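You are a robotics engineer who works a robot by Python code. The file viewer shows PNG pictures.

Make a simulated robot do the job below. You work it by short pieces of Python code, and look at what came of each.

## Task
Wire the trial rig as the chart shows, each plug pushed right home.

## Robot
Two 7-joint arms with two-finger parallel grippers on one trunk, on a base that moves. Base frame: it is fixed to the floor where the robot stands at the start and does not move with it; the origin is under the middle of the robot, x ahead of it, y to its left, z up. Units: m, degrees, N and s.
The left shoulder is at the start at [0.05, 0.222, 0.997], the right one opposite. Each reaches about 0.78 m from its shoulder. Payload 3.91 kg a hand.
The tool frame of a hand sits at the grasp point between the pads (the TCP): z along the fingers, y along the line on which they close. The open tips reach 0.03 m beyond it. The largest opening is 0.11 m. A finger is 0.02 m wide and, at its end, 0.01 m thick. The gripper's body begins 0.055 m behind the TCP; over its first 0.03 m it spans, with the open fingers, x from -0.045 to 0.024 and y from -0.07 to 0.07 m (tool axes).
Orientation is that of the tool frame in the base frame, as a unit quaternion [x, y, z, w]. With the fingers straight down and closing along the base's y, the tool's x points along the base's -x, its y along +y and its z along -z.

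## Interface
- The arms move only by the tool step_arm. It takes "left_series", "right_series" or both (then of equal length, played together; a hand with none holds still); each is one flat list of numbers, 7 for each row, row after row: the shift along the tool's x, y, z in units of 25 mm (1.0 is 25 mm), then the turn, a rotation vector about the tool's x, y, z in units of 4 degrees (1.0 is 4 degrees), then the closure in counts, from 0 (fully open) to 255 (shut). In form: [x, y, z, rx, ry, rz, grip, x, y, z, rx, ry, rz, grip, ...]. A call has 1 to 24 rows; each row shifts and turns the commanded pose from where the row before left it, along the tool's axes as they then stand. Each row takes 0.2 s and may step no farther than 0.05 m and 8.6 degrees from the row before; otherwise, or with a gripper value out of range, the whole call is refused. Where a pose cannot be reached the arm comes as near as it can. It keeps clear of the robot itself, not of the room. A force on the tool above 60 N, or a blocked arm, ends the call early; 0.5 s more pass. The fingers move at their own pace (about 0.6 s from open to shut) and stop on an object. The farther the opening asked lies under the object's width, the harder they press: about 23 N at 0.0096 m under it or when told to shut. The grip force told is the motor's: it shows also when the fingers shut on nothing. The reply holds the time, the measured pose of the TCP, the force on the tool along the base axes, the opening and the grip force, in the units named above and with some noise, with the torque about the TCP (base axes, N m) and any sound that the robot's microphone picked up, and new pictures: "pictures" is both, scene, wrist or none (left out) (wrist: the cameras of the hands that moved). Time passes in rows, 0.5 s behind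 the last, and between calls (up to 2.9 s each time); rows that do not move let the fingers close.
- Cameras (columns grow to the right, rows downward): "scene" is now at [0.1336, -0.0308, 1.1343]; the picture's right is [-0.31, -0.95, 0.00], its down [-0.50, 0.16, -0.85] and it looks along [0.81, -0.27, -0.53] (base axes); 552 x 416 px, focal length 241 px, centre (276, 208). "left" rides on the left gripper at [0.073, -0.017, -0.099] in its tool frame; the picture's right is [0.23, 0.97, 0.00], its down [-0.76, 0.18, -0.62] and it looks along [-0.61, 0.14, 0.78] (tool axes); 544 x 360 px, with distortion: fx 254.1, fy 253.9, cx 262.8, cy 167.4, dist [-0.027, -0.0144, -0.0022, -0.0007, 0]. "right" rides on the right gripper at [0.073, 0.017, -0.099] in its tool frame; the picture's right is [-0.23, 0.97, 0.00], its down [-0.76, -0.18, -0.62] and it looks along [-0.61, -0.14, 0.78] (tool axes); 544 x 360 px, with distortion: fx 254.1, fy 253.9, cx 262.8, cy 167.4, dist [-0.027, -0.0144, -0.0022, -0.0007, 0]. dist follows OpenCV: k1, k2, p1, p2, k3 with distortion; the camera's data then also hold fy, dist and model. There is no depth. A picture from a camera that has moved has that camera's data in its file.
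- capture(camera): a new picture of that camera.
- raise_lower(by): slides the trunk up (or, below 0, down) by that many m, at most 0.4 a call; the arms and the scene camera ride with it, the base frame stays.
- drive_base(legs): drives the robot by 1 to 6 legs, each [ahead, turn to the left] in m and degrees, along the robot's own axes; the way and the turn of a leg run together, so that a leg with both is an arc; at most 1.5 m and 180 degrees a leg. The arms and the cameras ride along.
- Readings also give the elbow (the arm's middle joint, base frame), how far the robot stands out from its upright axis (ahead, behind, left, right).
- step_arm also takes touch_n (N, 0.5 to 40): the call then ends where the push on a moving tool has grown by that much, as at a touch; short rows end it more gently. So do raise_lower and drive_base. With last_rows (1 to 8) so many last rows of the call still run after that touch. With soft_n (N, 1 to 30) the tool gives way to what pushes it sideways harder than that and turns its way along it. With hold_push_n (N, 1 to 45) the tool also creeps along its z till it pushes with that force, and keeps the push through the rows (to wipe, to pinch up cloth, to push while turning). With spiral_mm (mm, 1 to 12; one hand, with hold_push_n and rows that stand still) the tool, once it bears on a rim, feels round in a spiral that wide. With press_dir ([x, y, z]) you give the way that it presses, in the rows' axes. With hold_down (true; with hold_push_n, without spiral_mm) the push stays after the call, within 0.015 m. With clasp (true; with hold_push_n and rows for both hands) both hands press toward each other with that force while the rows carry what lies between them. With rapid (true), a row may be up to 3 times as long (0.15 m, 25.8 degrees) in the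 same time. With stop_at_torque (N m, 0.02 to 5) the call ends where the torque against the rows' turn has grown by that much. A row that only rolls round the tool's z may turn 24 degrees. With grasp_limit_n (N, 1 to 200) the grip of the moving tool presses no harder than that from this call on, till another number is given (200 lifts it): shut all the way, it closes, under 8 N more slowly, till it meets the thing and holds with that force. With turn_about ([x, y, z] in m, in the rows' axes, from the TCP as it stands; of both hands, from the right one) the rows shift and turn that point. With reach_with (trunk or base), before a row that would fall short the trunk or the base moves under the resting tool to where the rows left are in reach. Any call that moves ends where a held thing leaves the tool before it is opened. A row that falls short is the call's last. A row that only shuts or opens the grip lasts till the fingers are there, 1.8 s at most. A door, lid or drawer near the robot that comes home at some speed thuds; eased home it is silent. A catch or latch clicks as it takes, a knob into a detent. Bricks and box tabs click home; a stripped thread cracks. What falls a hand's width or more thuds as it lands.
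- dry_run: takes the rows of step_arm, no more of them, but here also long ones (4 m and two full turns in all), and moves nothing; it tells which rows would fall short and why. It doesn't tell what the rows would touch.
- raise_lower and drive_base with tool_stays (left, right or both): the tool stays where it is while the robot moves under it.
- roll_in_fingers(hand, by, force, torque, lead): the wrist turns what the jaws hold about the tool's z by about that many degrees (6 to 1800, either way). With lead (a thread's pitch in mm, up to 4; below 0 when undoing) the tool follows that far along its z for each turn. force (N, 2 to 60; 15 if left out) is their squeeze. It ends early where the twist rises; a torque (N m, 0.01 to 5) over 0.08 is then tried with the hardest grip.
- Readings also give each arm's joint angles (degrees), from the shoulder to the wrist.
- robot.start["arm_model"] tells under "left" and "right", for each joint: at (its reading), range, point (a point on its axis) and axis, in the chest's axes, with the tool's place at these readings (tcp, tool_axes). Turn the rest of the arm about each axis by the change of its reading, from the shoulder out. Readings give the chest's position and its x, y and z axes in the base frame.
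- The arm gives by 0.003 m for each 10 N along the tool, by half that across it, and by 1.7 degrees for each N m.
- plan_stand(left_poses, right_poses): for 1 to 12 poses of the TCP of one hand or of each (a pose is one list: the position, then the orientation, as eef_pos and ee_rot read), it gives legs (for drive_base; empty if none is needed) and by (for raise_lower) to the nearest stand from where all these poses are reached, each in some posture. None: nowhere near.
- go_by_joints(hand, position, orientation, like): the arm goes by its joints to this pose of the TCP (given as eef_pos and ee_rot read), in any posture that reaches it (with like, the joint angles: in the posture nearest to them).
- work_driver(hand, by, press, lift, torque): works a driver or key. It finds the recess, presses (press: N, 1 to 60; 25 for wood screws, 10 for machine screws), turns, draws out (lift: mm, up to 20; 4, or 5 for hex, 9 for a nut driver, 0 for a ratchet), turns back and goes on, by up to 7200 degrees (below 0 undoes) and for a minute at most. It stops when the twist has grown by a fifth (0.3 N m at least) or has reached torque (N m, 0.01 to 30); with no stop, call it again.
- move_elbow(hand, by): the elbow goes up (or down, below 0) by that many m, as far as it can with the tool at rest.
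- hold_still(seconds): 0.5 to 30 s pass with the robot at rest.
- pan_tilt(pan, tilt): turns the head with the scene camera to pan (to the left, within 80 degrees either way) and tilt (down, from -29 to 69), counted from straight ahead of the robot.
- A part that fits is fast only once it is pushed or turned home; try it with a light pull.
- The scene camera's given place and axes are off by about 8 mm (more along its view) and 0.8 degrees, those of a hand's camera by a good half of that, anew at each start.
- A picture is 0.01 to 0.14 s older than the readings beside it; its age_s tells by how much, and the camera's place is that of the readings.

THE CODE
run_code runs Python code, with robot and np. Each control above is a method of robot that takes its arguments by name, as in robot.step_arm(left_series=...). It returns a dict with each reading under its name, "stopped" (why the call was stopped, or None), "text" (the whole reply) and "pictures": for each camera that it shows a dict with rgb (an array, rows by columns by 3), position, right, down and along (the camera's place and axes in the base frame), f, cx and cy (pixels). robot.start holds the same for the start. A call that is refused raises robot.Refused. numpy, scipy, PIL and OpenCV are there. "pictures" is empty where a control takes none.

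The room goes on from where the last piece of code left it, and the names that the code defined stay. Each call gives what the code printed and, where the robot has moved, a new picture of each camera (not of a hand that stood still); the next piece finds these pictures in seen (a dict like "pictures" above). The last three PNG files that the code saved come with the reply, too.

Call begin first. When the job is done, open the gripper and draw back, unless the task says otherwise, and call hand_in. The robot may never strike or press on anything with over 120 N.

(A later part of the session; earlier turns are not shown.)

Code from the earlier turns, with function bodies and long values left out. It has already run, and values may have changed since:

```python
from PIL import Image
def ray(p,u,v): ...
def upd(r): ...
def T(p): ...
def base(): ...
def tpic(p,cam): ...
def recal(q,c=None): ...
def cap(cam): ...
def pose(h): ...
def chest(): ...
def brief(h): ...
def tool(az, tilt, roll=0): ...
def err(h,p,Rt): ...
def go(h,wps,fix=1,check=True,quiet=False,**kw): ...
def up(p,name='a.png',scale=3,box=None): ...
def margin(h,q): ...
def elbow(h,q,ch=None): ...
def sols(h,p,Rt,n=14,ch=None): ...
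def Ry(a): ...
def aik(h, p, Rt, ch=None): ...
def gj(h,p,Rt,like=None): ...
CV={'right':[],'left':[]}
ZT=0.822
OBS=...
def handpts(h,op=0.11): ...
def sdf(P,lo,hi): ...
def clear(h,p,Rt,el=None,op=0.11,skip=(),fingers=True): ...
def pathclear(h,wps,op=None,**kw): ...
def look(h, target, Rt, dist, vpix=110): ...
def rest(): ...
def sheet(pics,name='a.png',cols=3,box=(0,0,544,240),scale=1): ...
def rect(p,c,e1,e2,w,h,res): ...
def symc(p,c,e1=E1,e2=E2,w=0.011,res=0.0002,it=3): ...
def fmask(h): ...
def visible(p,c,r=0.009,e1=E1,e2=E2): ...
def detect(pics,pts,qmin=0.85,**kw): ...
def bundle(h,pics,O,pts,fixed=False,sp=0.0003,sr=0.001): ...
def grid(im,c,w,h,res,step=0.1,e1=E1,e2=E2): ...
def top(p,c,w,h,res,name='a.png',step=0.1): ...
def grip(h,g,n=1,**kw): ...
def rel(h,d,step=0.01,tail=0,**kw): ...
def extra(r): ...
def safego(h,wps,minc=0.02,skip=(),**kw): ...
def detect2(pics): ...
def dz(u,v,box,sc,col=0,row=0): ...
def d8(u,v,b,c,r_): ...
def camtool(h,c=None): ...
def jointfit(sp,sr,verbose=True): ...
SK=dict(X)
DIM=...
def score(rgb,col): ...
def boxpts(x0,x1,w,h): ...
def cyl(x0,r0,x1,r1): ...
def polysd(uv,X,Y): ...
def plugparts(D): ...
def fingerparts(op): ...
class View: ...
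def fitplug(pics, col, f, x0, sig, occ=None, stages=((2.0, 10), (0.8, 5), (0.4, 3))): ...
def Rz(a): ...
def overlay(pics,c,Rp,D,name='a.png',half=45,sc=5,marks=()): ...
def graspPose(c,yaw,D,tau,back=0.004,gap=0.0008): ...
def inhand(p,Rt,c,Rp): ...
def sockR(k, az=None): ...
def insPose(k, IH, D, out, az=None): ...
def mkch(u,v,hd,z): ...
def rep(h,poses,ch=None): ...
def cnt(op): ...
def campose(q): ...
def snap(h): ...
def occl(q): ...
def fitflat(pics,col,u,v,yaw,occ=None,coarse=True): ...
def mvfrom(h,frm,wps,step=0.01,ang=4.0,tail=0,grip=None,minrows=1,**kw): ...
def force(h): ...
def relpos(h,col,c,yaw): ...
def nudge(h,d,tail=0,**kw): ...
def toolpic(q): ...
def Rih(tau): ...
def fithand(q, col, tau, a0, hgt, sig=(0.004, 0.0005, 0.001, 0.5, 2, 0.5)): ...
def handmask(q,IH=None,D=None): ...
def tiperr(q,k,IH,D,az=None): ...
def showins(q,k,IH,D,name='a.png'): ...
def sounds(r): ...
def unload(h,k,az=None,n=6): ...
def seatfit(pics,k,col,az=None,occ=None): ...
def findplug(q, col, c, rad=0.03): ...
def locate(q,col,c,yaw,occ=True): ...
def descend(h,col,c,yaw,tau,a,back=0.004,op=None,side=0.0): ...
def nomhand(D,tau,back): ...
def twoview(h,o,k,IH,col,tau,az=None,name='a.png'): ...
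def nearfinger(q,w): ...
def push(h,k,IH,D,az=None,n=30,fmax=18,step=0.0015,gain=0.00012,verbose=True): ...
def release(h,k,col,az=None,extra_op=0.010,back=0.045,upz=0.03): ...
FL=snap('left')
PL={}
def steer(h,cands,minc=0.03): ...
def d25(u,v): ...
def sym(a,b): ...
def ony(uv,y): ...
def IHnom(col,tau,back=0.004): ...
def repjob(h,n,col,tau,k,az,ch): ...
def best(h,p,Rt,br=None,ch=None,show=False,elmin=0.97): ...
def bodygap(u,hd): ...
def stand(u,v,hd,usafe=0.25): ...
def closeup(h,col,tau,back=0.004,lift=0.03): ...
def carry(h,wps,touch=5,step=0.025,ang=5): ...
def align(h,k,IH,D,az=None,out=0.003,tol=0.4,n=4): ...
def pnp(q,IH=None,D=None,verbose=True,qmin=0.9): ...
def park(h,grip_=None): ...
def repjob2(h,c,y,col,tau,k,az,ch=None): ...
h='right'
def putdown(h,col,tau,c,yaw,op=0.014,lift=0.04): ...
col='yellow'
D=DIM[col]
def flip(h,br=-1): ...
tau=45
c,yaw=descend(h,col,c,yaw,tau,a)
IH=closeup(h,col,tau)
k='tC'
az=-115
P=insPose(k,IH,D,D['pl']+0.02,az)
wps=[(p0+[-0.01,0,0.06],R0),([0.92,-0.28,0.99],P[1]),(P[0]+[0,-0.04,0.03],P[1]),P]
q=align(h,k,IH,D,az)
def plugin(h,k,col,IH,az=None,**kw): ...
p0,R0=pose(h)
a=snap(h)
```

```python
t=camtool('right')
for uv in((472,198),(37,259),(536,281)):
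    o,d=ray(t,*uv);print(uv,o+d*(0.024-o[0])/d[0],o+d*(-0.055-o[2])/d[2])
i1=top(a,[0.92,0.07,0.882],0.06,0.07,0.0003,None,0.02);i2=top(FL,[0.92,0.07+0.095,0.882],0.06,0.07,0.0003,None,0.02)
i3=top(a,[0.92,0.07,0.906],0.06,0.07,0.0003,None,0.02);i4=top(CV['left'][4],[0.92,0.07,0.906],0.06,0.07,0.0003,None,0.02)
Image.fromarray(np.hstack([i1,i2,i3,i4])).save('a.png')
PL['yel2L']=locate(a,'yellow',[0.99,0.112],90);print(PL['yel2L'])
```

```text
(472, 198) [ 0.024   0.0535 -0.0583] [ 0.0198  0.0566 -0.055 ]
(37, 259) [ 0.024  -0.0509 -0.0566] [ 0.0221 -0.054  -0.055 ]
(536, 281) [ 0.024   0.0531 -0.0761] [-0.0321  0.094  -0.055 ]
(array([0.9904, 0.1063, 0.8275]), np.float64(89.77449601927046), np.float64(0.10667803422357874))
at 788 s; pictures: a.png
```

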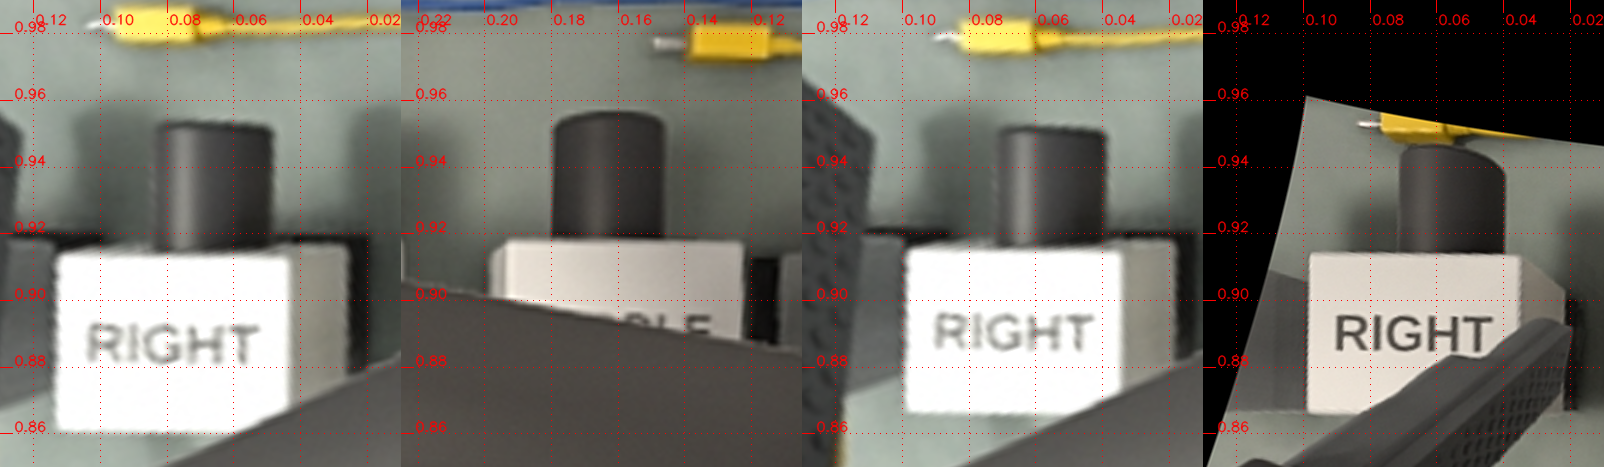

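```python
def handpts(h,op=0.11):
    sg=-1 if h=='left' else 1;P=[]
    for s_ in(-1,1):
        for x in(-0.01,0.01):
            for z in(0.0277,0.01):
                for y in(op/2,op/2+0.01):P.append([x,s_*y,z,0])
            for z in(-0.02,-0.055):P.append([x,s_*(op/2+0.016),z,0])
    for x in(-0.026,0,0.024):
        for y in np.linspace(-0.057,0.057,7):
            for z in(-0.055,-0.085):P.append([x,y,z,0])
    for y in np.linspace(-0.04,0.04,3):
        for z in(-0.055,-0.085):P.append([-0.045,y,z,0])
    P+=[[-0.01,0,-0.11,0.048],[0,0,-0.15,0.045],[0,0,-0.19,0.05],[0.082,sg*0.017,-0.111,0.026]]
    return np.array(P)
OBS['cams']=([0.864,0.035,ZT],[0.918,0.29,0.907])
for i,v_ in enumerate((0.067,0.162,0.257)): OBS['lens%d'%i]=([0.91,v_-0.017,0.86],[0.956,v_+0.017,0.899])
r=upd(robot.raise_lower(by=0.05));park('right')
stand(0.28,0.0,-35)
h='left';col='yellow';D=DIM[col];tau=5;c,yaw,_=PL['yel2L']
G=graspPose(c,yaw,D,tau);print(clear(h,*G,op=0.018,skip=('table',)));rep(h,[('pick',G)]);brief(h)
upd(robot.pan_tilt(pan=35,tilt=35));
```

```text
last leg 0.027 took 1.0
stand [  0.281   0.012 -32.4  ] chest [0.28  0.008 1.137] []
(np.float64(0.0031), 'lens0')
pick:   [  86   43 -107   40  -81   77  120] m38 elz1.11 d0.564  [  86   43 -107   40   99  -77  -60] m38 elz1.11 d0.564
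left t 801.2 p [0.8161 0.0238 1.1454] z [ 0.758 -0.308 -0.575] x [ 0.531 -0.22   0.818] F [-0.1  0.5  0.1] M [-0.01 -0.    0.01] open 0.1101 gf 0.1 J [  98   74  -70  132   59  -87 -115] elb [0.677 0.352 1.157] stopped None
at 803 s; pictures: scene, right, left
```

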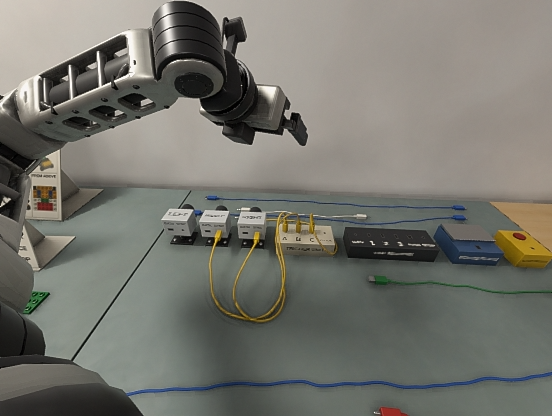

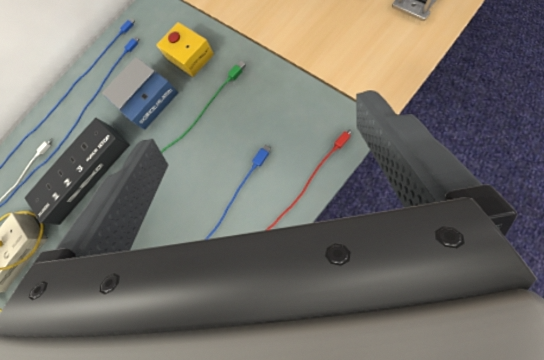

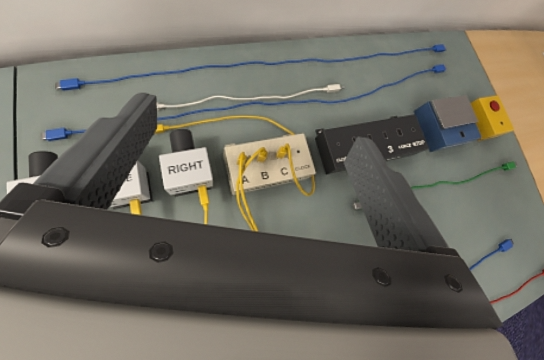

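```python
tau=0;G=graspPose(c,yaw,D,tau);print(clear(h,*G,op=0.018,skip=('table',)))
grip(h,cnt(0.019))
safego(h,[([0.92,0.10,1.04],tool(30,35)),(G[0]+[0,0,0.08],tool(75,10)),(G[0]+[0,0,0.035],G[1])],fix=0,minc=0.015)
a=snap(h);c,yaw,e=locate(a,col,c,yaw);print(c,yaw,e);overlay([a],c,Rz(yaw),D);
```

```text
(np.float64(0.0065), 'lens0')
left t 808.1 p [0.9885 0.1045 0.884 ] z [-0.     0.003 -1.   ] x [-0.     1.     0.003] F [-0.6 -0.4  0.8] M [-0.02  0.03  0.  ] open 0.0196 gf 0.0 J [ 73  46 -66  46  74 -90 -61] elb [0.728 0.229 1.082] stopped None
[0.9907 0.1083 0.8275] 88.13609009162184 0.14576357055495492
at 808 s; pictures: scene, left, a.png
```

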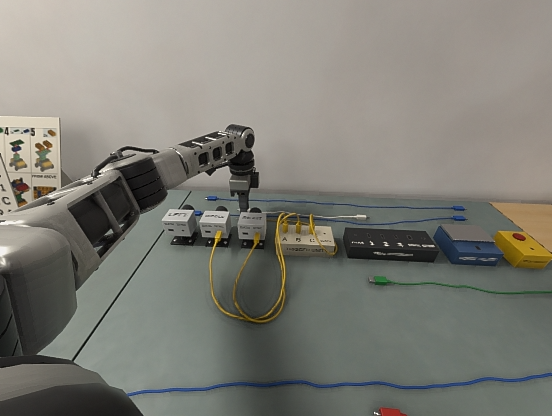

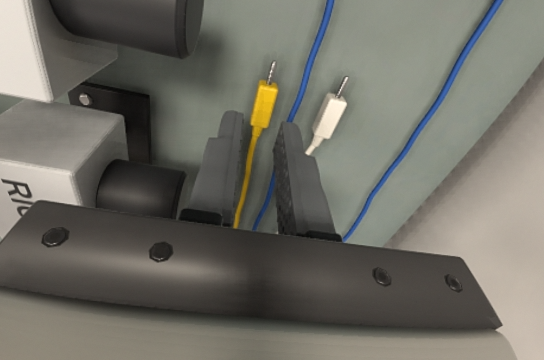

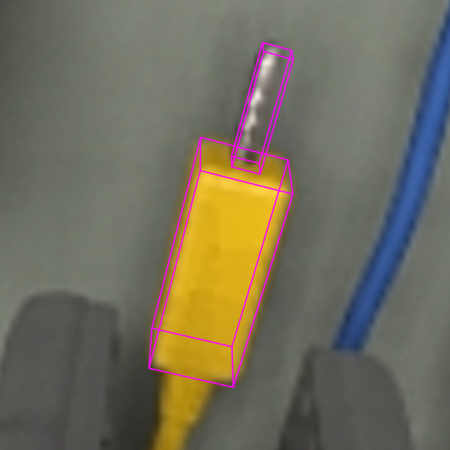

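```python
c,yaw=descend(h,col,c,yaw,tau,a,back=0.005,side=0.001)
IH=closeup(h,col,tau,back=0.005);brief(h)
```

```text
touch True z-nominal mm 0.8 [0.5 0.3 0.1]
plug [0.9908 0.1086 0.8275] 88.4 0.12 corr [0.6 0.8 0. ]
open 0.0112 gf 23.2
None []
in hand [-0.0005 -0.0002 -0.0244  0.0273  0.1211  0.0598] nom 0.0012 -0.0245 e 0.064 open 0.0112
left t 817.1 p [0.9891 0.1076 0.8793] z [ 0.001  0.001 -1.   ] x [0.038 0.999 0.002] F [-0.   0.2 -0.3] M [-0.    0.01 -0.02] open 0.0112 gf 22.6 J [ 72  46 -65  45  73 -89 -64] elb [0.726 0.225 1.078] stopped None
at 817 s; pictures: scene, left, a.png
```

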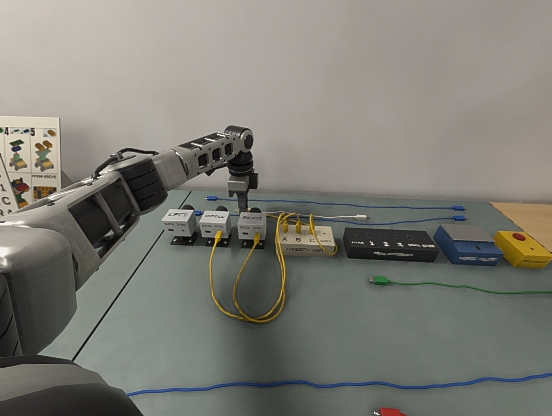

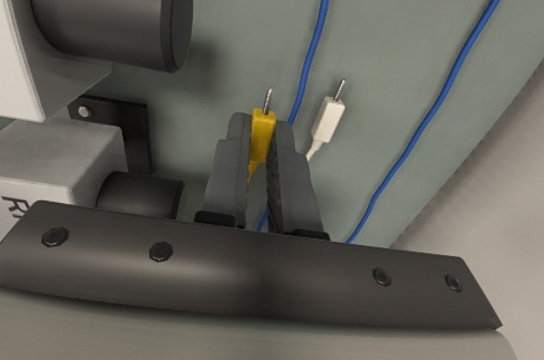

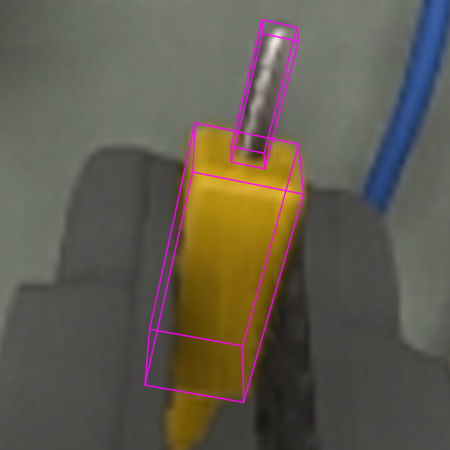

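```python
p0,R0=pose(h)
carry(h,[(p0+[0,0,0.07],tool(80,10)),([0.96,0.02,1.08],tool(30,35)),([0.92,-0.16,1.15],tool(-20,50)),([0.76,-0.20,1.13],tool(-30,45))],touch=4)
sc=cap('scene');up(sc,box=(130,80,480,350),scale=3);brief(h)
```

```text
left t 841.7 p [ 0.76   -0.1988  1.1287] z [ 0.613 -0.356 -0.706] x [ 0.612 -0.352  0.709] F [ 0.5 -0.5 -0.1] M [0.02 0.02 0.  ] open 0.0112 gf 23.2 J [ 100   28  -77  106   58  -95 -105] elb [0.734 0.131 1.184] stopped None
at 842 s; pictures: scene, left, a.png
```

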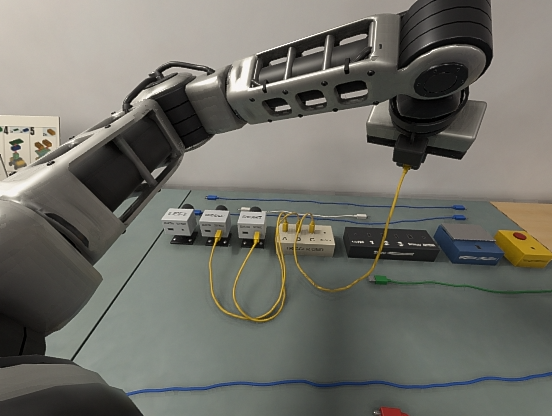

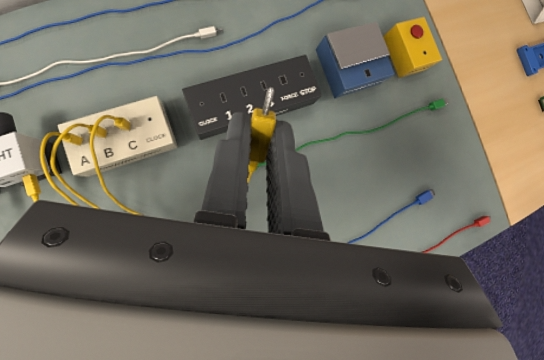

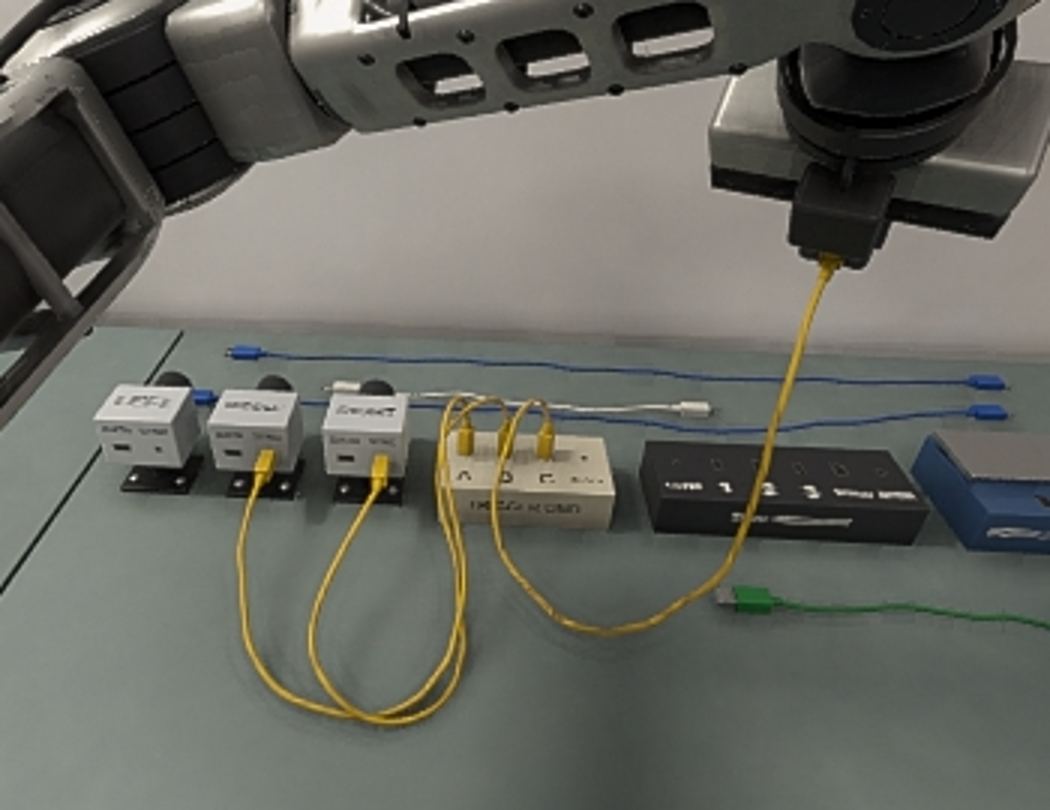

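```python
r=upd(robot.drive_base(legs=[[-0.06,0],[0,12]],touch_n=4));print(r['stopped'],base(),sounds(r))
k='LS';P=insPose(k,IH,D,D['pl']+0.03);print(P[0])
carry(h,[([0.68,-0.02,1.02],tool(-15,25)),([0.69,0.17,0.96],tool(0,10)),([0.76,0.24,0.925],P[1]),P],touch=4)
safego('right',[([0.66,-0.10,1.06],tool(50,72))],fix=0,quiet=True)
IH2,q,w=twoview(h,'right',k,IH,col,tau,name='b.png');print(tiperr(q,k,IH,D));brief(h)
```

```text
None [  0.2301   0.0423 -20.2   ] []
[0.8109 0.2426 0.8976]
pnp: no sockets
pnp ['r1', 'rCLK'] shift mm [ 0.6 -0.6  1.1] res px 0.07
two-view [0.7 0.1 2.3] [-0.1 -2.1 -0.1] 0.162
(array([-28.8032,  -0.0366,  -0.8587]), array([-0.1032, -0.0401,  0.0113]))
left t 868.7 p [0.8124 0.2426 0.8966] z [ 0.002 -0.002 -1.   ] x [ 1.    -0.015  0.002] F [ 0.1  0.6 -0.7] M [-0.    0.01  0.02] open 0.0112 gf 23.7 J [  75   62  -78   84   83  -87 -139] elb [0.581 0.419 1.101] stopped None
at 869 s; pictures: scene, right, left, b.png
```

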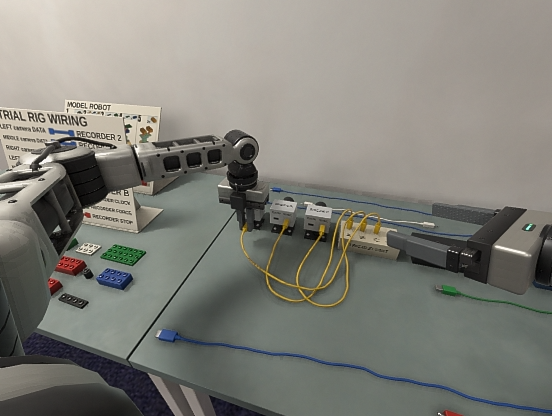

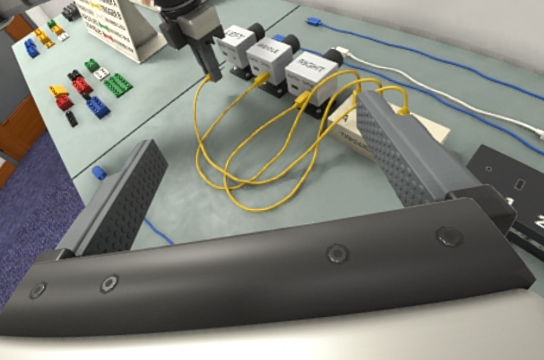

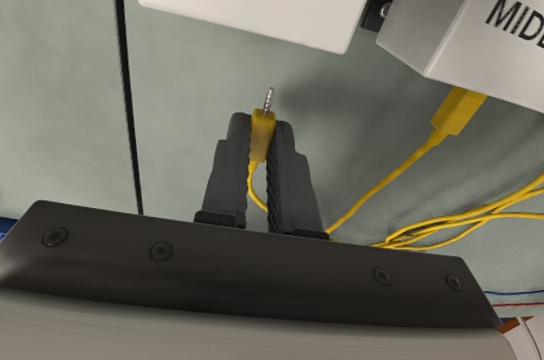

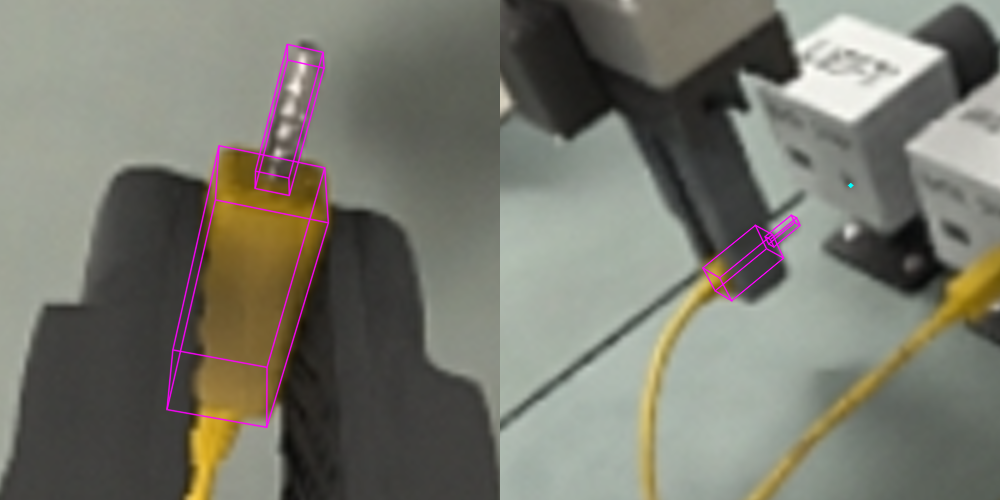

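```python
IH=(IH[0]+Rih(tau).apply([0.0003,0,0.0007]),IH[1])
q=align(h,k,IH,D,n=2)
q,e,F,heard=push(h,k,IH,D);w=snap('right');up(w,box=(170,20,290,110),scale=6)
```

```text
pnp: no sockets
align [[-28.5, -0.0, -0.2], [-6.8, -0.8, -0.4], [-5.5, 1.5, 0.7]] [-0.1 -0.1  0.1] F [ 0.3 -0.9  0. ]
depth:force -4.6:-0 -2.9:-1 -1.3:-1 0.2:1 0.7:2 2.1:5 4.2:3 4.4:3 5.2:3 7.1:7 7.2:8 7.8:11 9.8:8 11.8:10* 12.2:10 11.8:16 12.5:20 | F [-19.7  -0.7   1.6] tip [12.5  0.3  1.1] ['heard: snap'] None
at 883 s; pictures: scene, left, a.png
```

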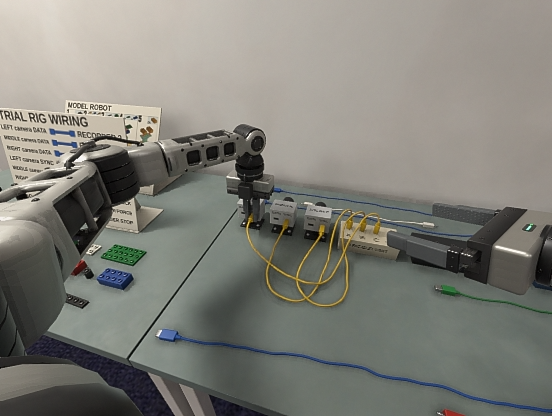

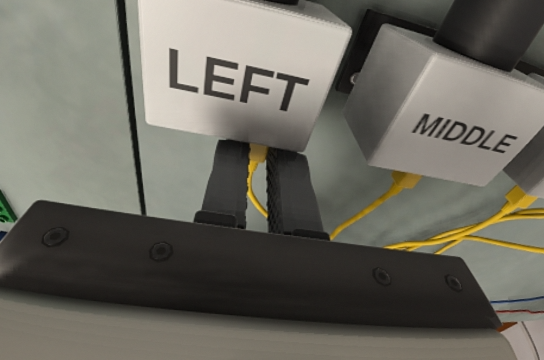

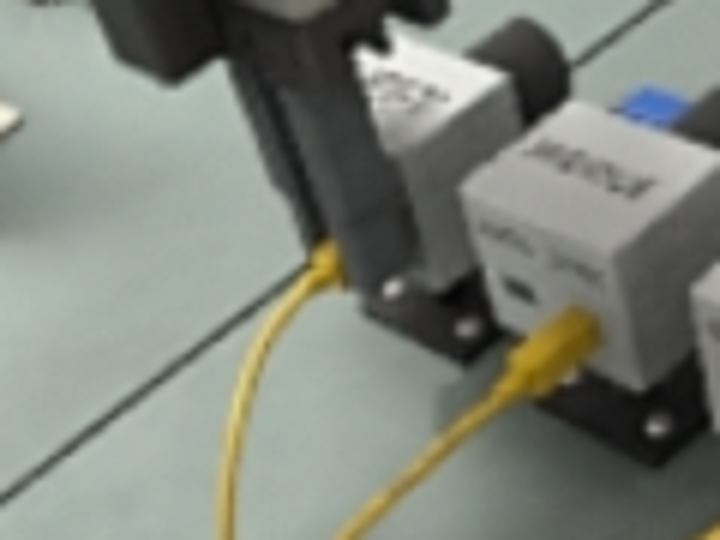

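```python
q=release(h,k,col)
Ro=tool(0,40);po=look(h,SK[k]+[-0.012,0,0],Ro,0.19,85)
p0,R0=pose(h);carry(h,[(p0+[0,0,0.02],R0),(po,Ro)],touch=4)
q=pnp(snap(h));overlay([q],*seatfit([q],k,col,occ=[occl(q)]),sc=5);
```

```text
unloaded [-2.2  0.9 -0.9]
pnp: no sockets
pnp ['LD', 'MD', 'RD'] shift mm [ 0.4  0.1 -1.2] res px 0.12
LS gap mm -0.18 [0.2 0.5] [ 9.8 -0.1  0.6] e 0.152
at 892 s; pictures: scene, left, a.png
```

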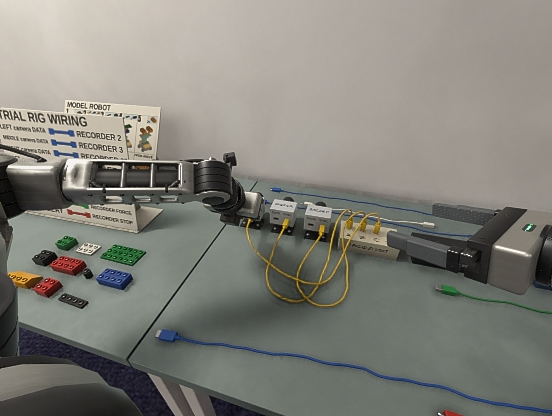

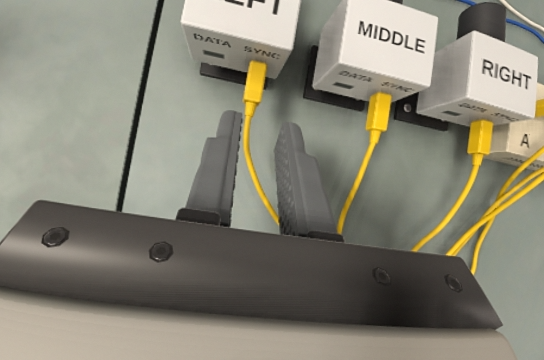

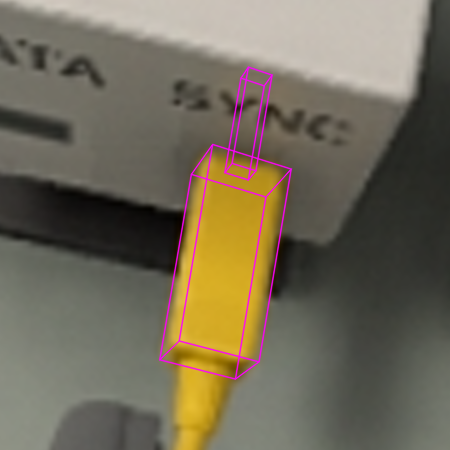

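```python
p0,R0=pose(h);carry(h,[(p0+[-0.03,0,0.10],R0)],touch=4)
park('left',0);park('right',0)
stand(0.288,-0.02,42)
h='right';col='white';D=DIM[col];tau=45;c,yaw,_=PL['whR']
for z in(1.05,1.10): repjob(h,'whR',col,tau,'tCLK',-115,mkch(*chest()[0][:2],base()[2],z))
flip(h);grip(h,cnt(0.022))
upd(robot.pan_tilt(pan=-40,tilt=35));brief(h)
```

```text
last leg 0.052 took 1.2
stand [ 0.289 -0.021 38.2  ] chest [ 0.29  -0.023  1.14 ] []
whR clear (np.float64(0.0343), 'table') (np.float64(0.046), 'rec')
 pick:   [  95   48 -124   40 -103   96  120] m19 elz1.06 d0.564  [  95   48 -124   40   77  -96  -60] m19 elz1.06 d0.564
 lift:   [ 128   55 -138   64 -102  112  122] m3 elz1.15 d0.517  [ 128   55 -138   64   78 -112  -58] m3 elz1.15 d0.517
 ins tCLK:   none  none
whR clear (np.float64(0.0343), 'table') (np.float64(0.046), 'rec')
 pick:   [  85   46 -119   34 -105   92  120] m23 elz1.07 d0.572  [  85   46 -119   34   75  -92  -60] m23 elz1.07 d0.572
 lift:   [ 121   58 -135   67 -103  109  127] m6 elz1.18 d0.511  [ 121   58 -135   67   77 -109  -53] m6 elz1.18 d0.511
 ins tCLK:   none  none
right t 914.4 p [0.8239 0.0158 1.1396] z [ 0.72   0.386 -0.576] x [0.509 0.27  0.817] F [-0.3 -0.4 -0.2] M [ 0.01  0.03 -0.01] open 0.022 gf 0.1 J [ 107   76  -82  133   60  -83 -113] elb [ 0.711 -0.335  1.169] stopped None
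at 914 s; pictures: scene, right, left
```

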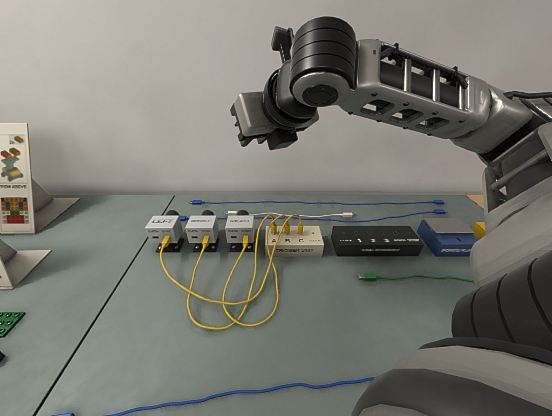

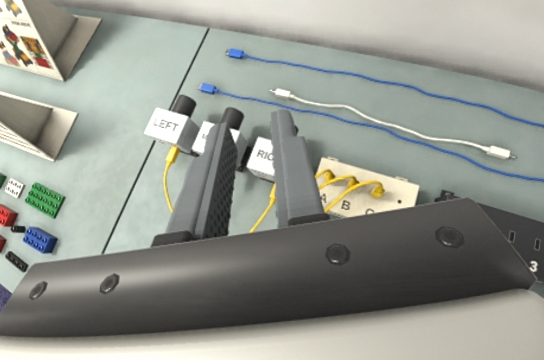

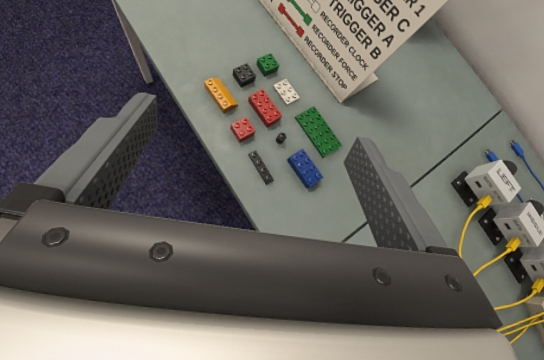

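```python
_score0=score
def score(rgb,col):
    if col!='white': return _score0(rgb,col)
    im=rgb.astype(float);r,g,b=im[...,0],im[...,1],im[...,2]
    m=(g-r>3)&(g-b>1)&(g>40);t=np.median(r[m]) if m.sum()>30 else np.median(r)
    return np.clip((np.minimum(r,b*1.2)/t-1.15)/0.3,0,1)
G=graspPose(c,yaw,D,tau)
safego(h,[([0.88,-0.17,1.10],tool(-20,45))],fix=0,quiet=True)
r=upd(robot.raise_lower(by=1.07-chest()[0][2]))
safego(h,[([0.97,-0.23,0.97],tool(-70,45)),(G[0]+[0,0,0.035],G[1])],fix=0,minc=0.012)
a=snap(h);c,yaw,e=locate(a,col,c,yaw);print(c,yaw,e);overlay([a],c,Rz(yaw),D);
```

```text
right t 920.5 p [ 1.0218 -0.2363  0.8855] z [-0.016 -0.704 -0.71 ] x [-0.007 -0.71   0.704] F [ 0.3 -0.1 -0.1] M [-0.01 -0.    0.01] open 0.022 gf 0.1 J [  85   51  -92   39   52 -104  -66] elb [ 0.762 -0.213  1.05 ] stopped None
[ 1.0185 -0.2512  0.8275] -92.63397888860725 0.14173359844444924
at 920 s; pictures: scene, right, left, a.png
```

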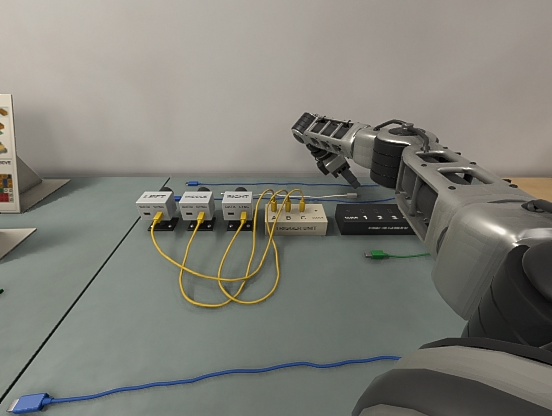

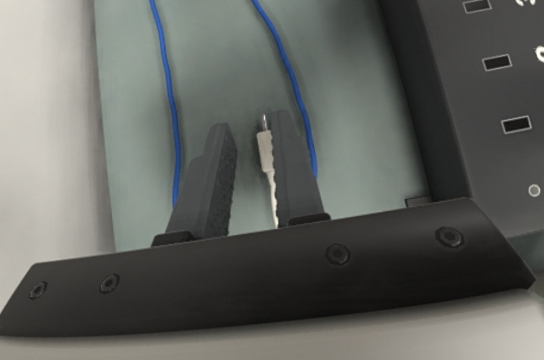

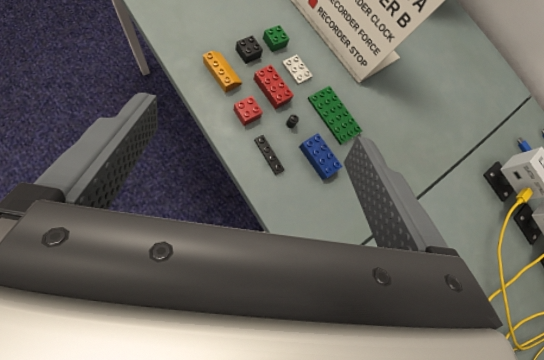

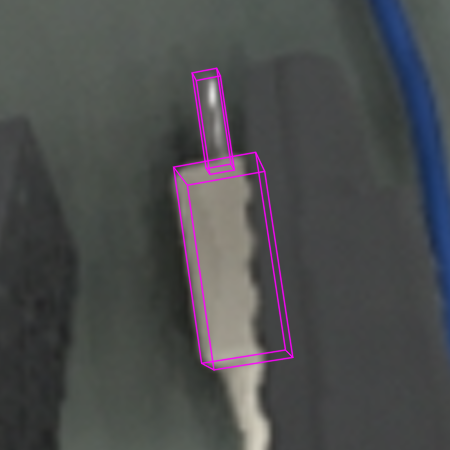

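```python
c,yaw=descend(h,col,c,yaw,tau,a)
IH=closeup(h,col,tau)
k='tCLK';az=-115
P=insPose(k,IH,D,D['pl']+0.02,az);p0,R0=pose(h)
carry(h,[(p0+[-0.01,0,0.06],R0),([0.95,-0.22,0.98],tool(-100,10))],touch=4)
r=upd(robot.drive_base(legs=[[-0.04,0],[0,-25]],tool_stays='right'));print(r['stopped'],base(),sounds(r))
wps=[([0.91,-0.2,0.98],P[1]),(P[0]+[0,-0.02,0.02],P[1]),P]
print(pathclear(h,wps,skip=('arch',)))
carry(h,wps)
q=align(h,k,IH,D,az);showins(q,k,IH,D,'b.png');
```

```text
touch True z-nominal mm -0.6 [ 0.4 -0.3  0.1]
plug [ 1.0194 -0.2513  0.8275] -89.3 0.27 corr [-0.  -1.2  0. ]
open 0.0109 gf 22.7
None []
in hand [ 0.015  -0.0087 -0.0233  0.0652 -0.0128 -0.0069] nom 0.0169 -0.0232 e 1.051 open 0.0109
None [ 0.2576 -0.0465 21.7   ] ['cut short: leg 2']
(np.float64(0.0346), 'trig')
pnp ['rCLK'] shift mm [-0.1 -0.9 -0.5] res px 0.01
align [[-19.3, 0.7, -0.6], [-3.5, -1.5, 1.5], [-3.3, 0.5, -0.2], [-3.4, 0.3, -0.3], [-3.0, -0.5, -0.6]] [-0.1 -0.1  0.1] F [-0.9 -0.2 -0.9]
at 949 s; pictures: scene, right, left, a.png, b.png
```

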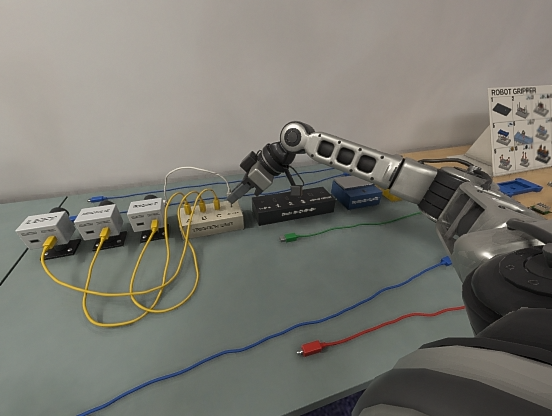

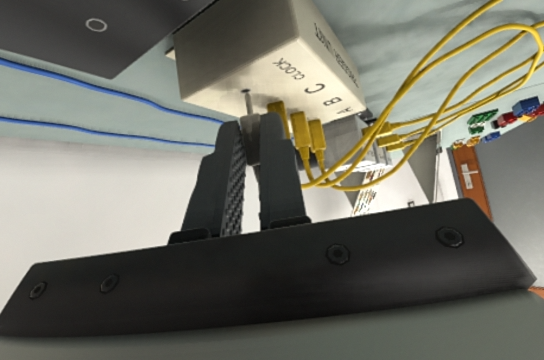

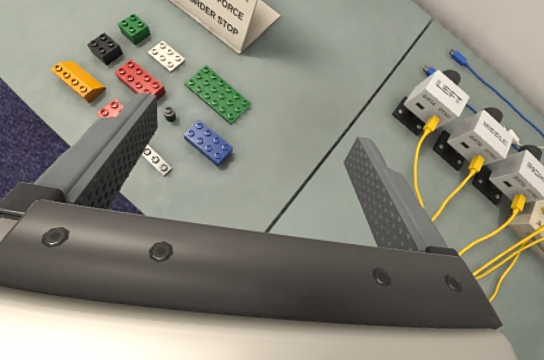

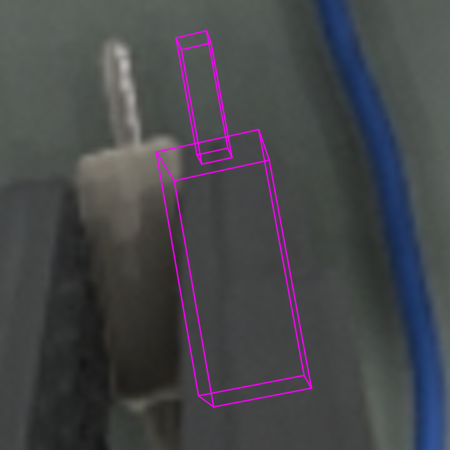

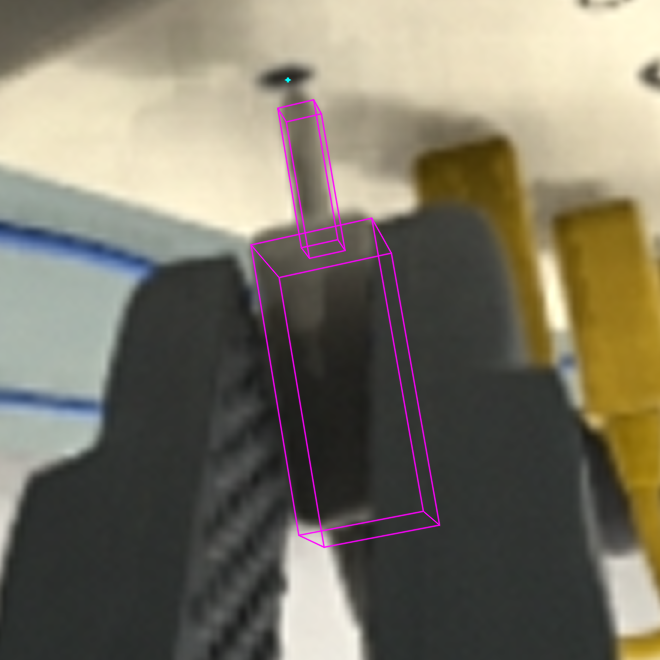

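```python
IH=(IH[0]+Rih(tau).apply([0.001,0,0]),IH[1])
plugin(h,k,col,IH,az)
```

```text
depth:force -0.9:-0 -0.8:1 -0.6:3 -0.6:5 3.2:3 3.4:5 6.0:3 6.3:5 6.6:5 7.3:7 7.2:9 8.5:9 8.6:10 8.8:12 12.5:9* 12.6:11 13.2:13 13.2:15 13.8:18 | F [-18.2  -1.9   2.2] tip [13.8  0.3 -1.5] ['heard: snap'] None
unloaded [-2.6  2.3 -0.8]
pnp ['r1', 'rCLK'] shift mm [-0.4 -0.1 -0.5] res px 0.07
tCLK gap mm 20.01 [-10.6  -0. ] [ 1.5  0.  -0.4] e 0.485
at 970 s; pictures: scene, right, a.png
```

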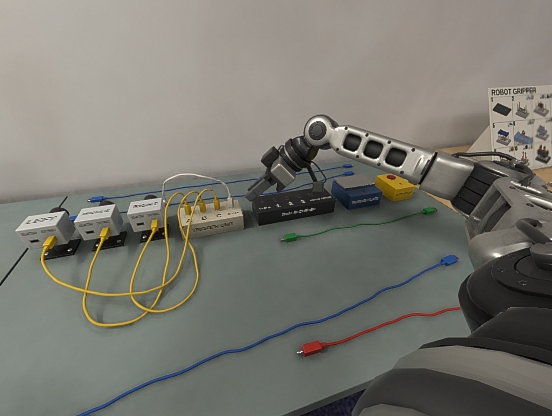

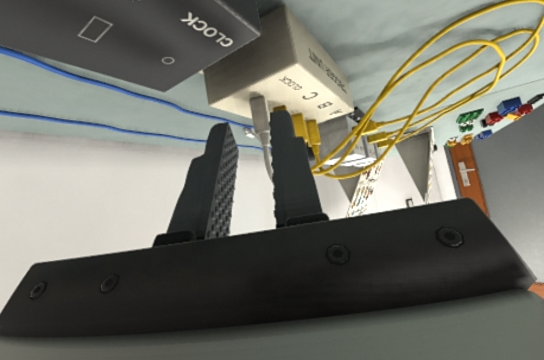

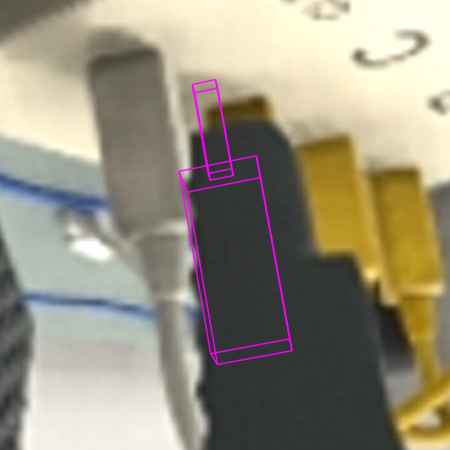

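```python
def seatshow(q,k,col,az=None,name='a.png',**kw):
    D=DIM[col];Rs=sockR(k,az);return overlay([q],SK[k]+Rs.apply([-D['L']/2,0,0]),Rs,D,name=name,**kw)
q=pnp(snap(h));seatshow(q,k,col,az,'b.png',sc=6)
p0,R0=pose(h);carry(h,[(p0+[-0.01,-0.04,0.06],R0),(p0+[-0.03,-0.07,0.16],R0)],touch=4)
OBS['arch']=([0.78,-0.135,ZT],[0.96,0.02,0.985])
r=upd(robot.raise_lower(by=0.08));park('right',0)
stand(0.286,0.0,-48)
h='left';safego(h,[([0.97,0.10,1.12],tool(25,50))],fix=0)
a=snap(h);top(a,[0.98,0.03,ZT+0.005],0.3,0.16,0.0005,'a.png',0.05);
```

```text
pnp ['r1', 'rCLK'] shift mm [-0.4 -0.1 -0.5] res px 0.07
last leg 0.048 took 1.2
stand [  0.286   0.001 -51.   ] chest [0.287 0.004 1.159] []
left t 995.3 p [0.9706 0.1005 1.1231] z [ 0.696  0.319 -0.644] x [0.582 0.275 0.765] F [ 0.7  0.4 -0.8] M [ 0.01 -0.01 -0.04] open 0.1099 gf 0.1 J [  75   95  -59  111   46 -102  -98] elb [0.719 0.293 1.171] stopped None
at 995 s; pictures: scene, right, left, b.png, a.png
```

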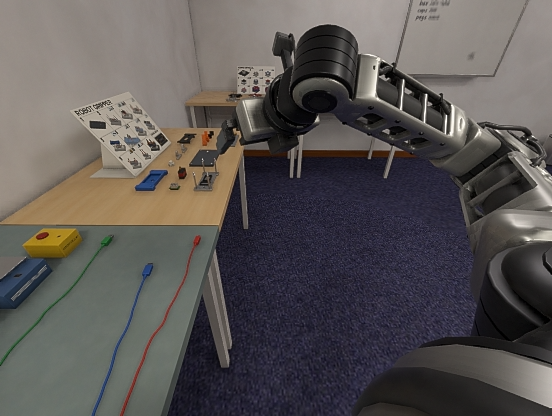

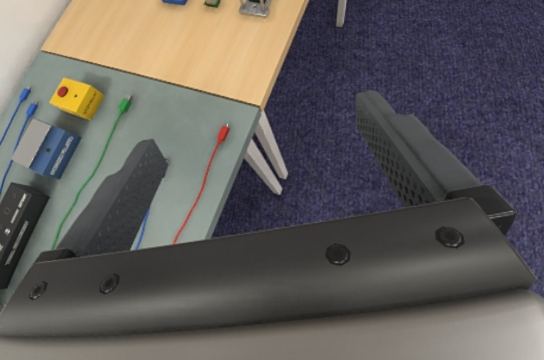

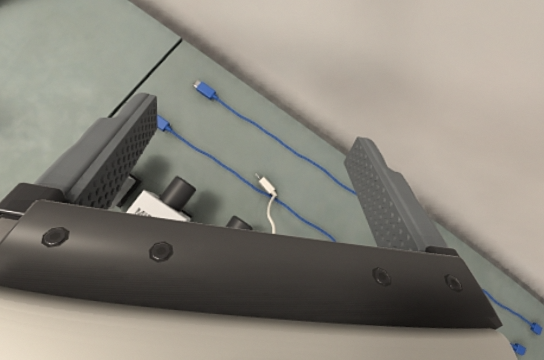

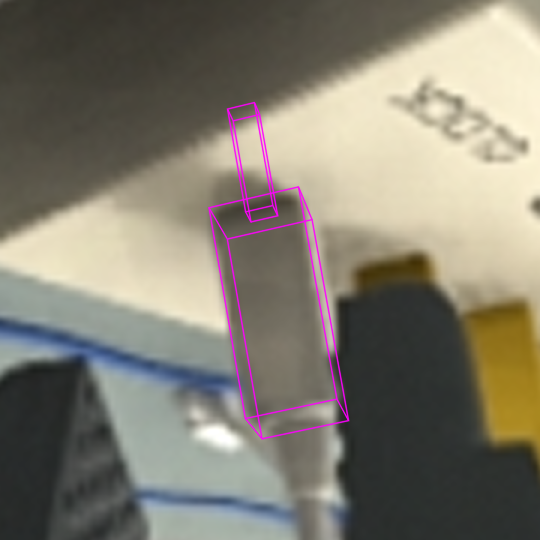

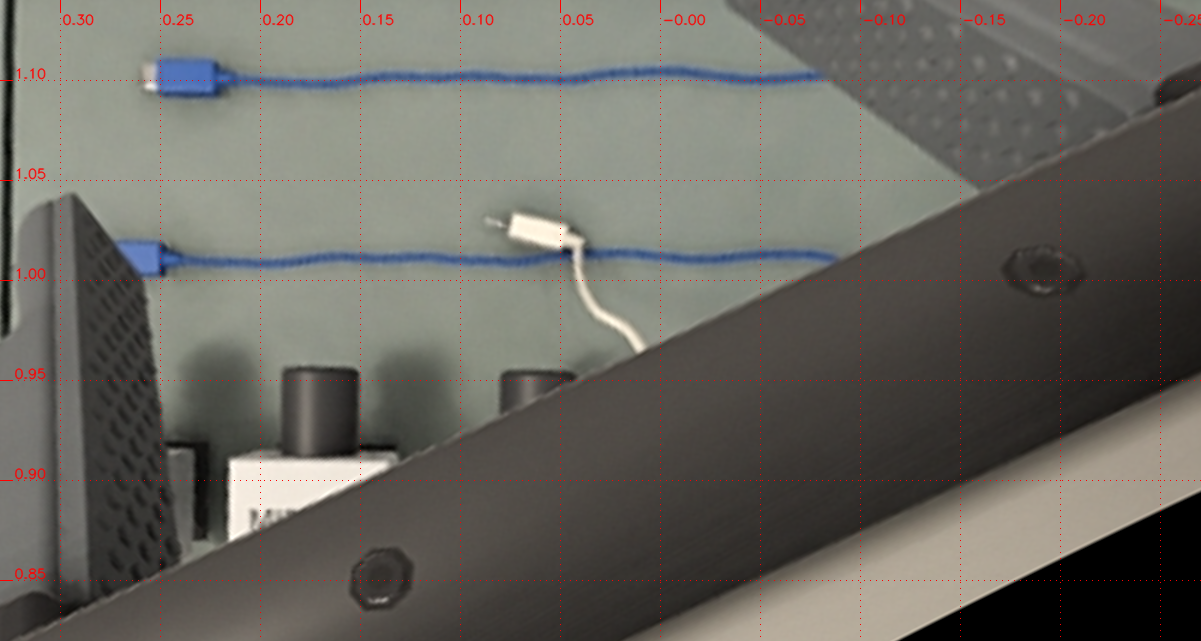

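```python
upd(robot.pan_tilt(pan=55,tilt=30))
WV=[a];tg=np.array([1.025,0.06,0.835])
for az_,tl,ds in((0,62,0.27),(-55,62,0.24)):
    Ro=tool(az_,tl);po=look(h,tg,Ro,ds,80);print(po)
    try: safego(h,[(po,Ro)],fix=0,minc=0.012,quiet=True);WV.append(snap(h))
    except RuntimeError as ex: print(ex)
sheet(WV[1:],cols=2,box=(170,10,370,160),scale=4)
```

```text
[0.8959 0.063  0.9223]
clearance (np.float64(-0.0279), 'arch') start (np.float64(0.1272), 'arch')
[0.9633 0.1496 0.9003]
clearance (np.float64(-0.0206), 'cams') start (np.float64(0.1272), 'arch')
Traceback (most recent call last):
  File "code120", line 8, in <module>
    sheet(WV[1:],cols=2,box=(170,10,370,160),scale=4)
    ~~~~~^^^^^^^^^^^^^^^^^^^^^^^^^^^^^^^^^^^^^^^^^^^^
  File "code22", line 64, in sheet
    Image.fromarray(np.vstack([np.hstack(ims[i:i+cols]) for i in range(0,len(ims),cols)])).save(name)
                    ~~~~~~~~~^^^^^^^^^^^^^^^^^^^^^^^^^^^^^^^^^^^^^^^^^^^^^^^^^^^^^^^^^^^^
ValueError: need at least one array to concatenate
at 997 s; pictures: scene
```

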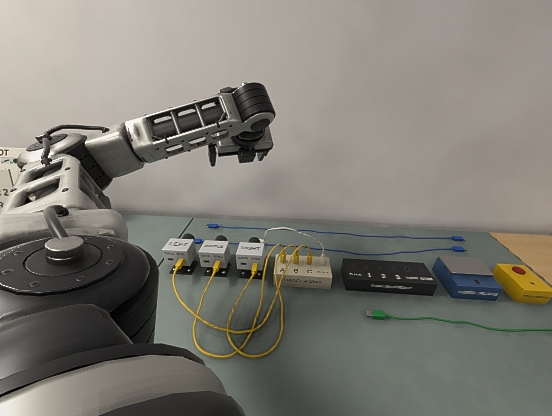

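```python
for az_,tl,ds in((-10,58,0.34),(-60,55,0.30)):
    Ro=tool(az_,tl);po=look(h,tg,Ro,ds,75);print(po)
    try: safego(h,[(po,Ro)],fix=0,minc=0.012,quiet=True);WV.append(snap(h))
    except RuntimeError as ex: print(ex)
sheet(WV[1:],cols=2,box=(190,20,350,140),scale=5)
```

```text
[0.858  0.0965 0.9821]
clearance (np.float64(0.0075), 'arch') start (np.float64(0.1272), 'arch')
[0.959  0.1825 0.9588]
at 1001 s; pictures: scene, left, a.png
```

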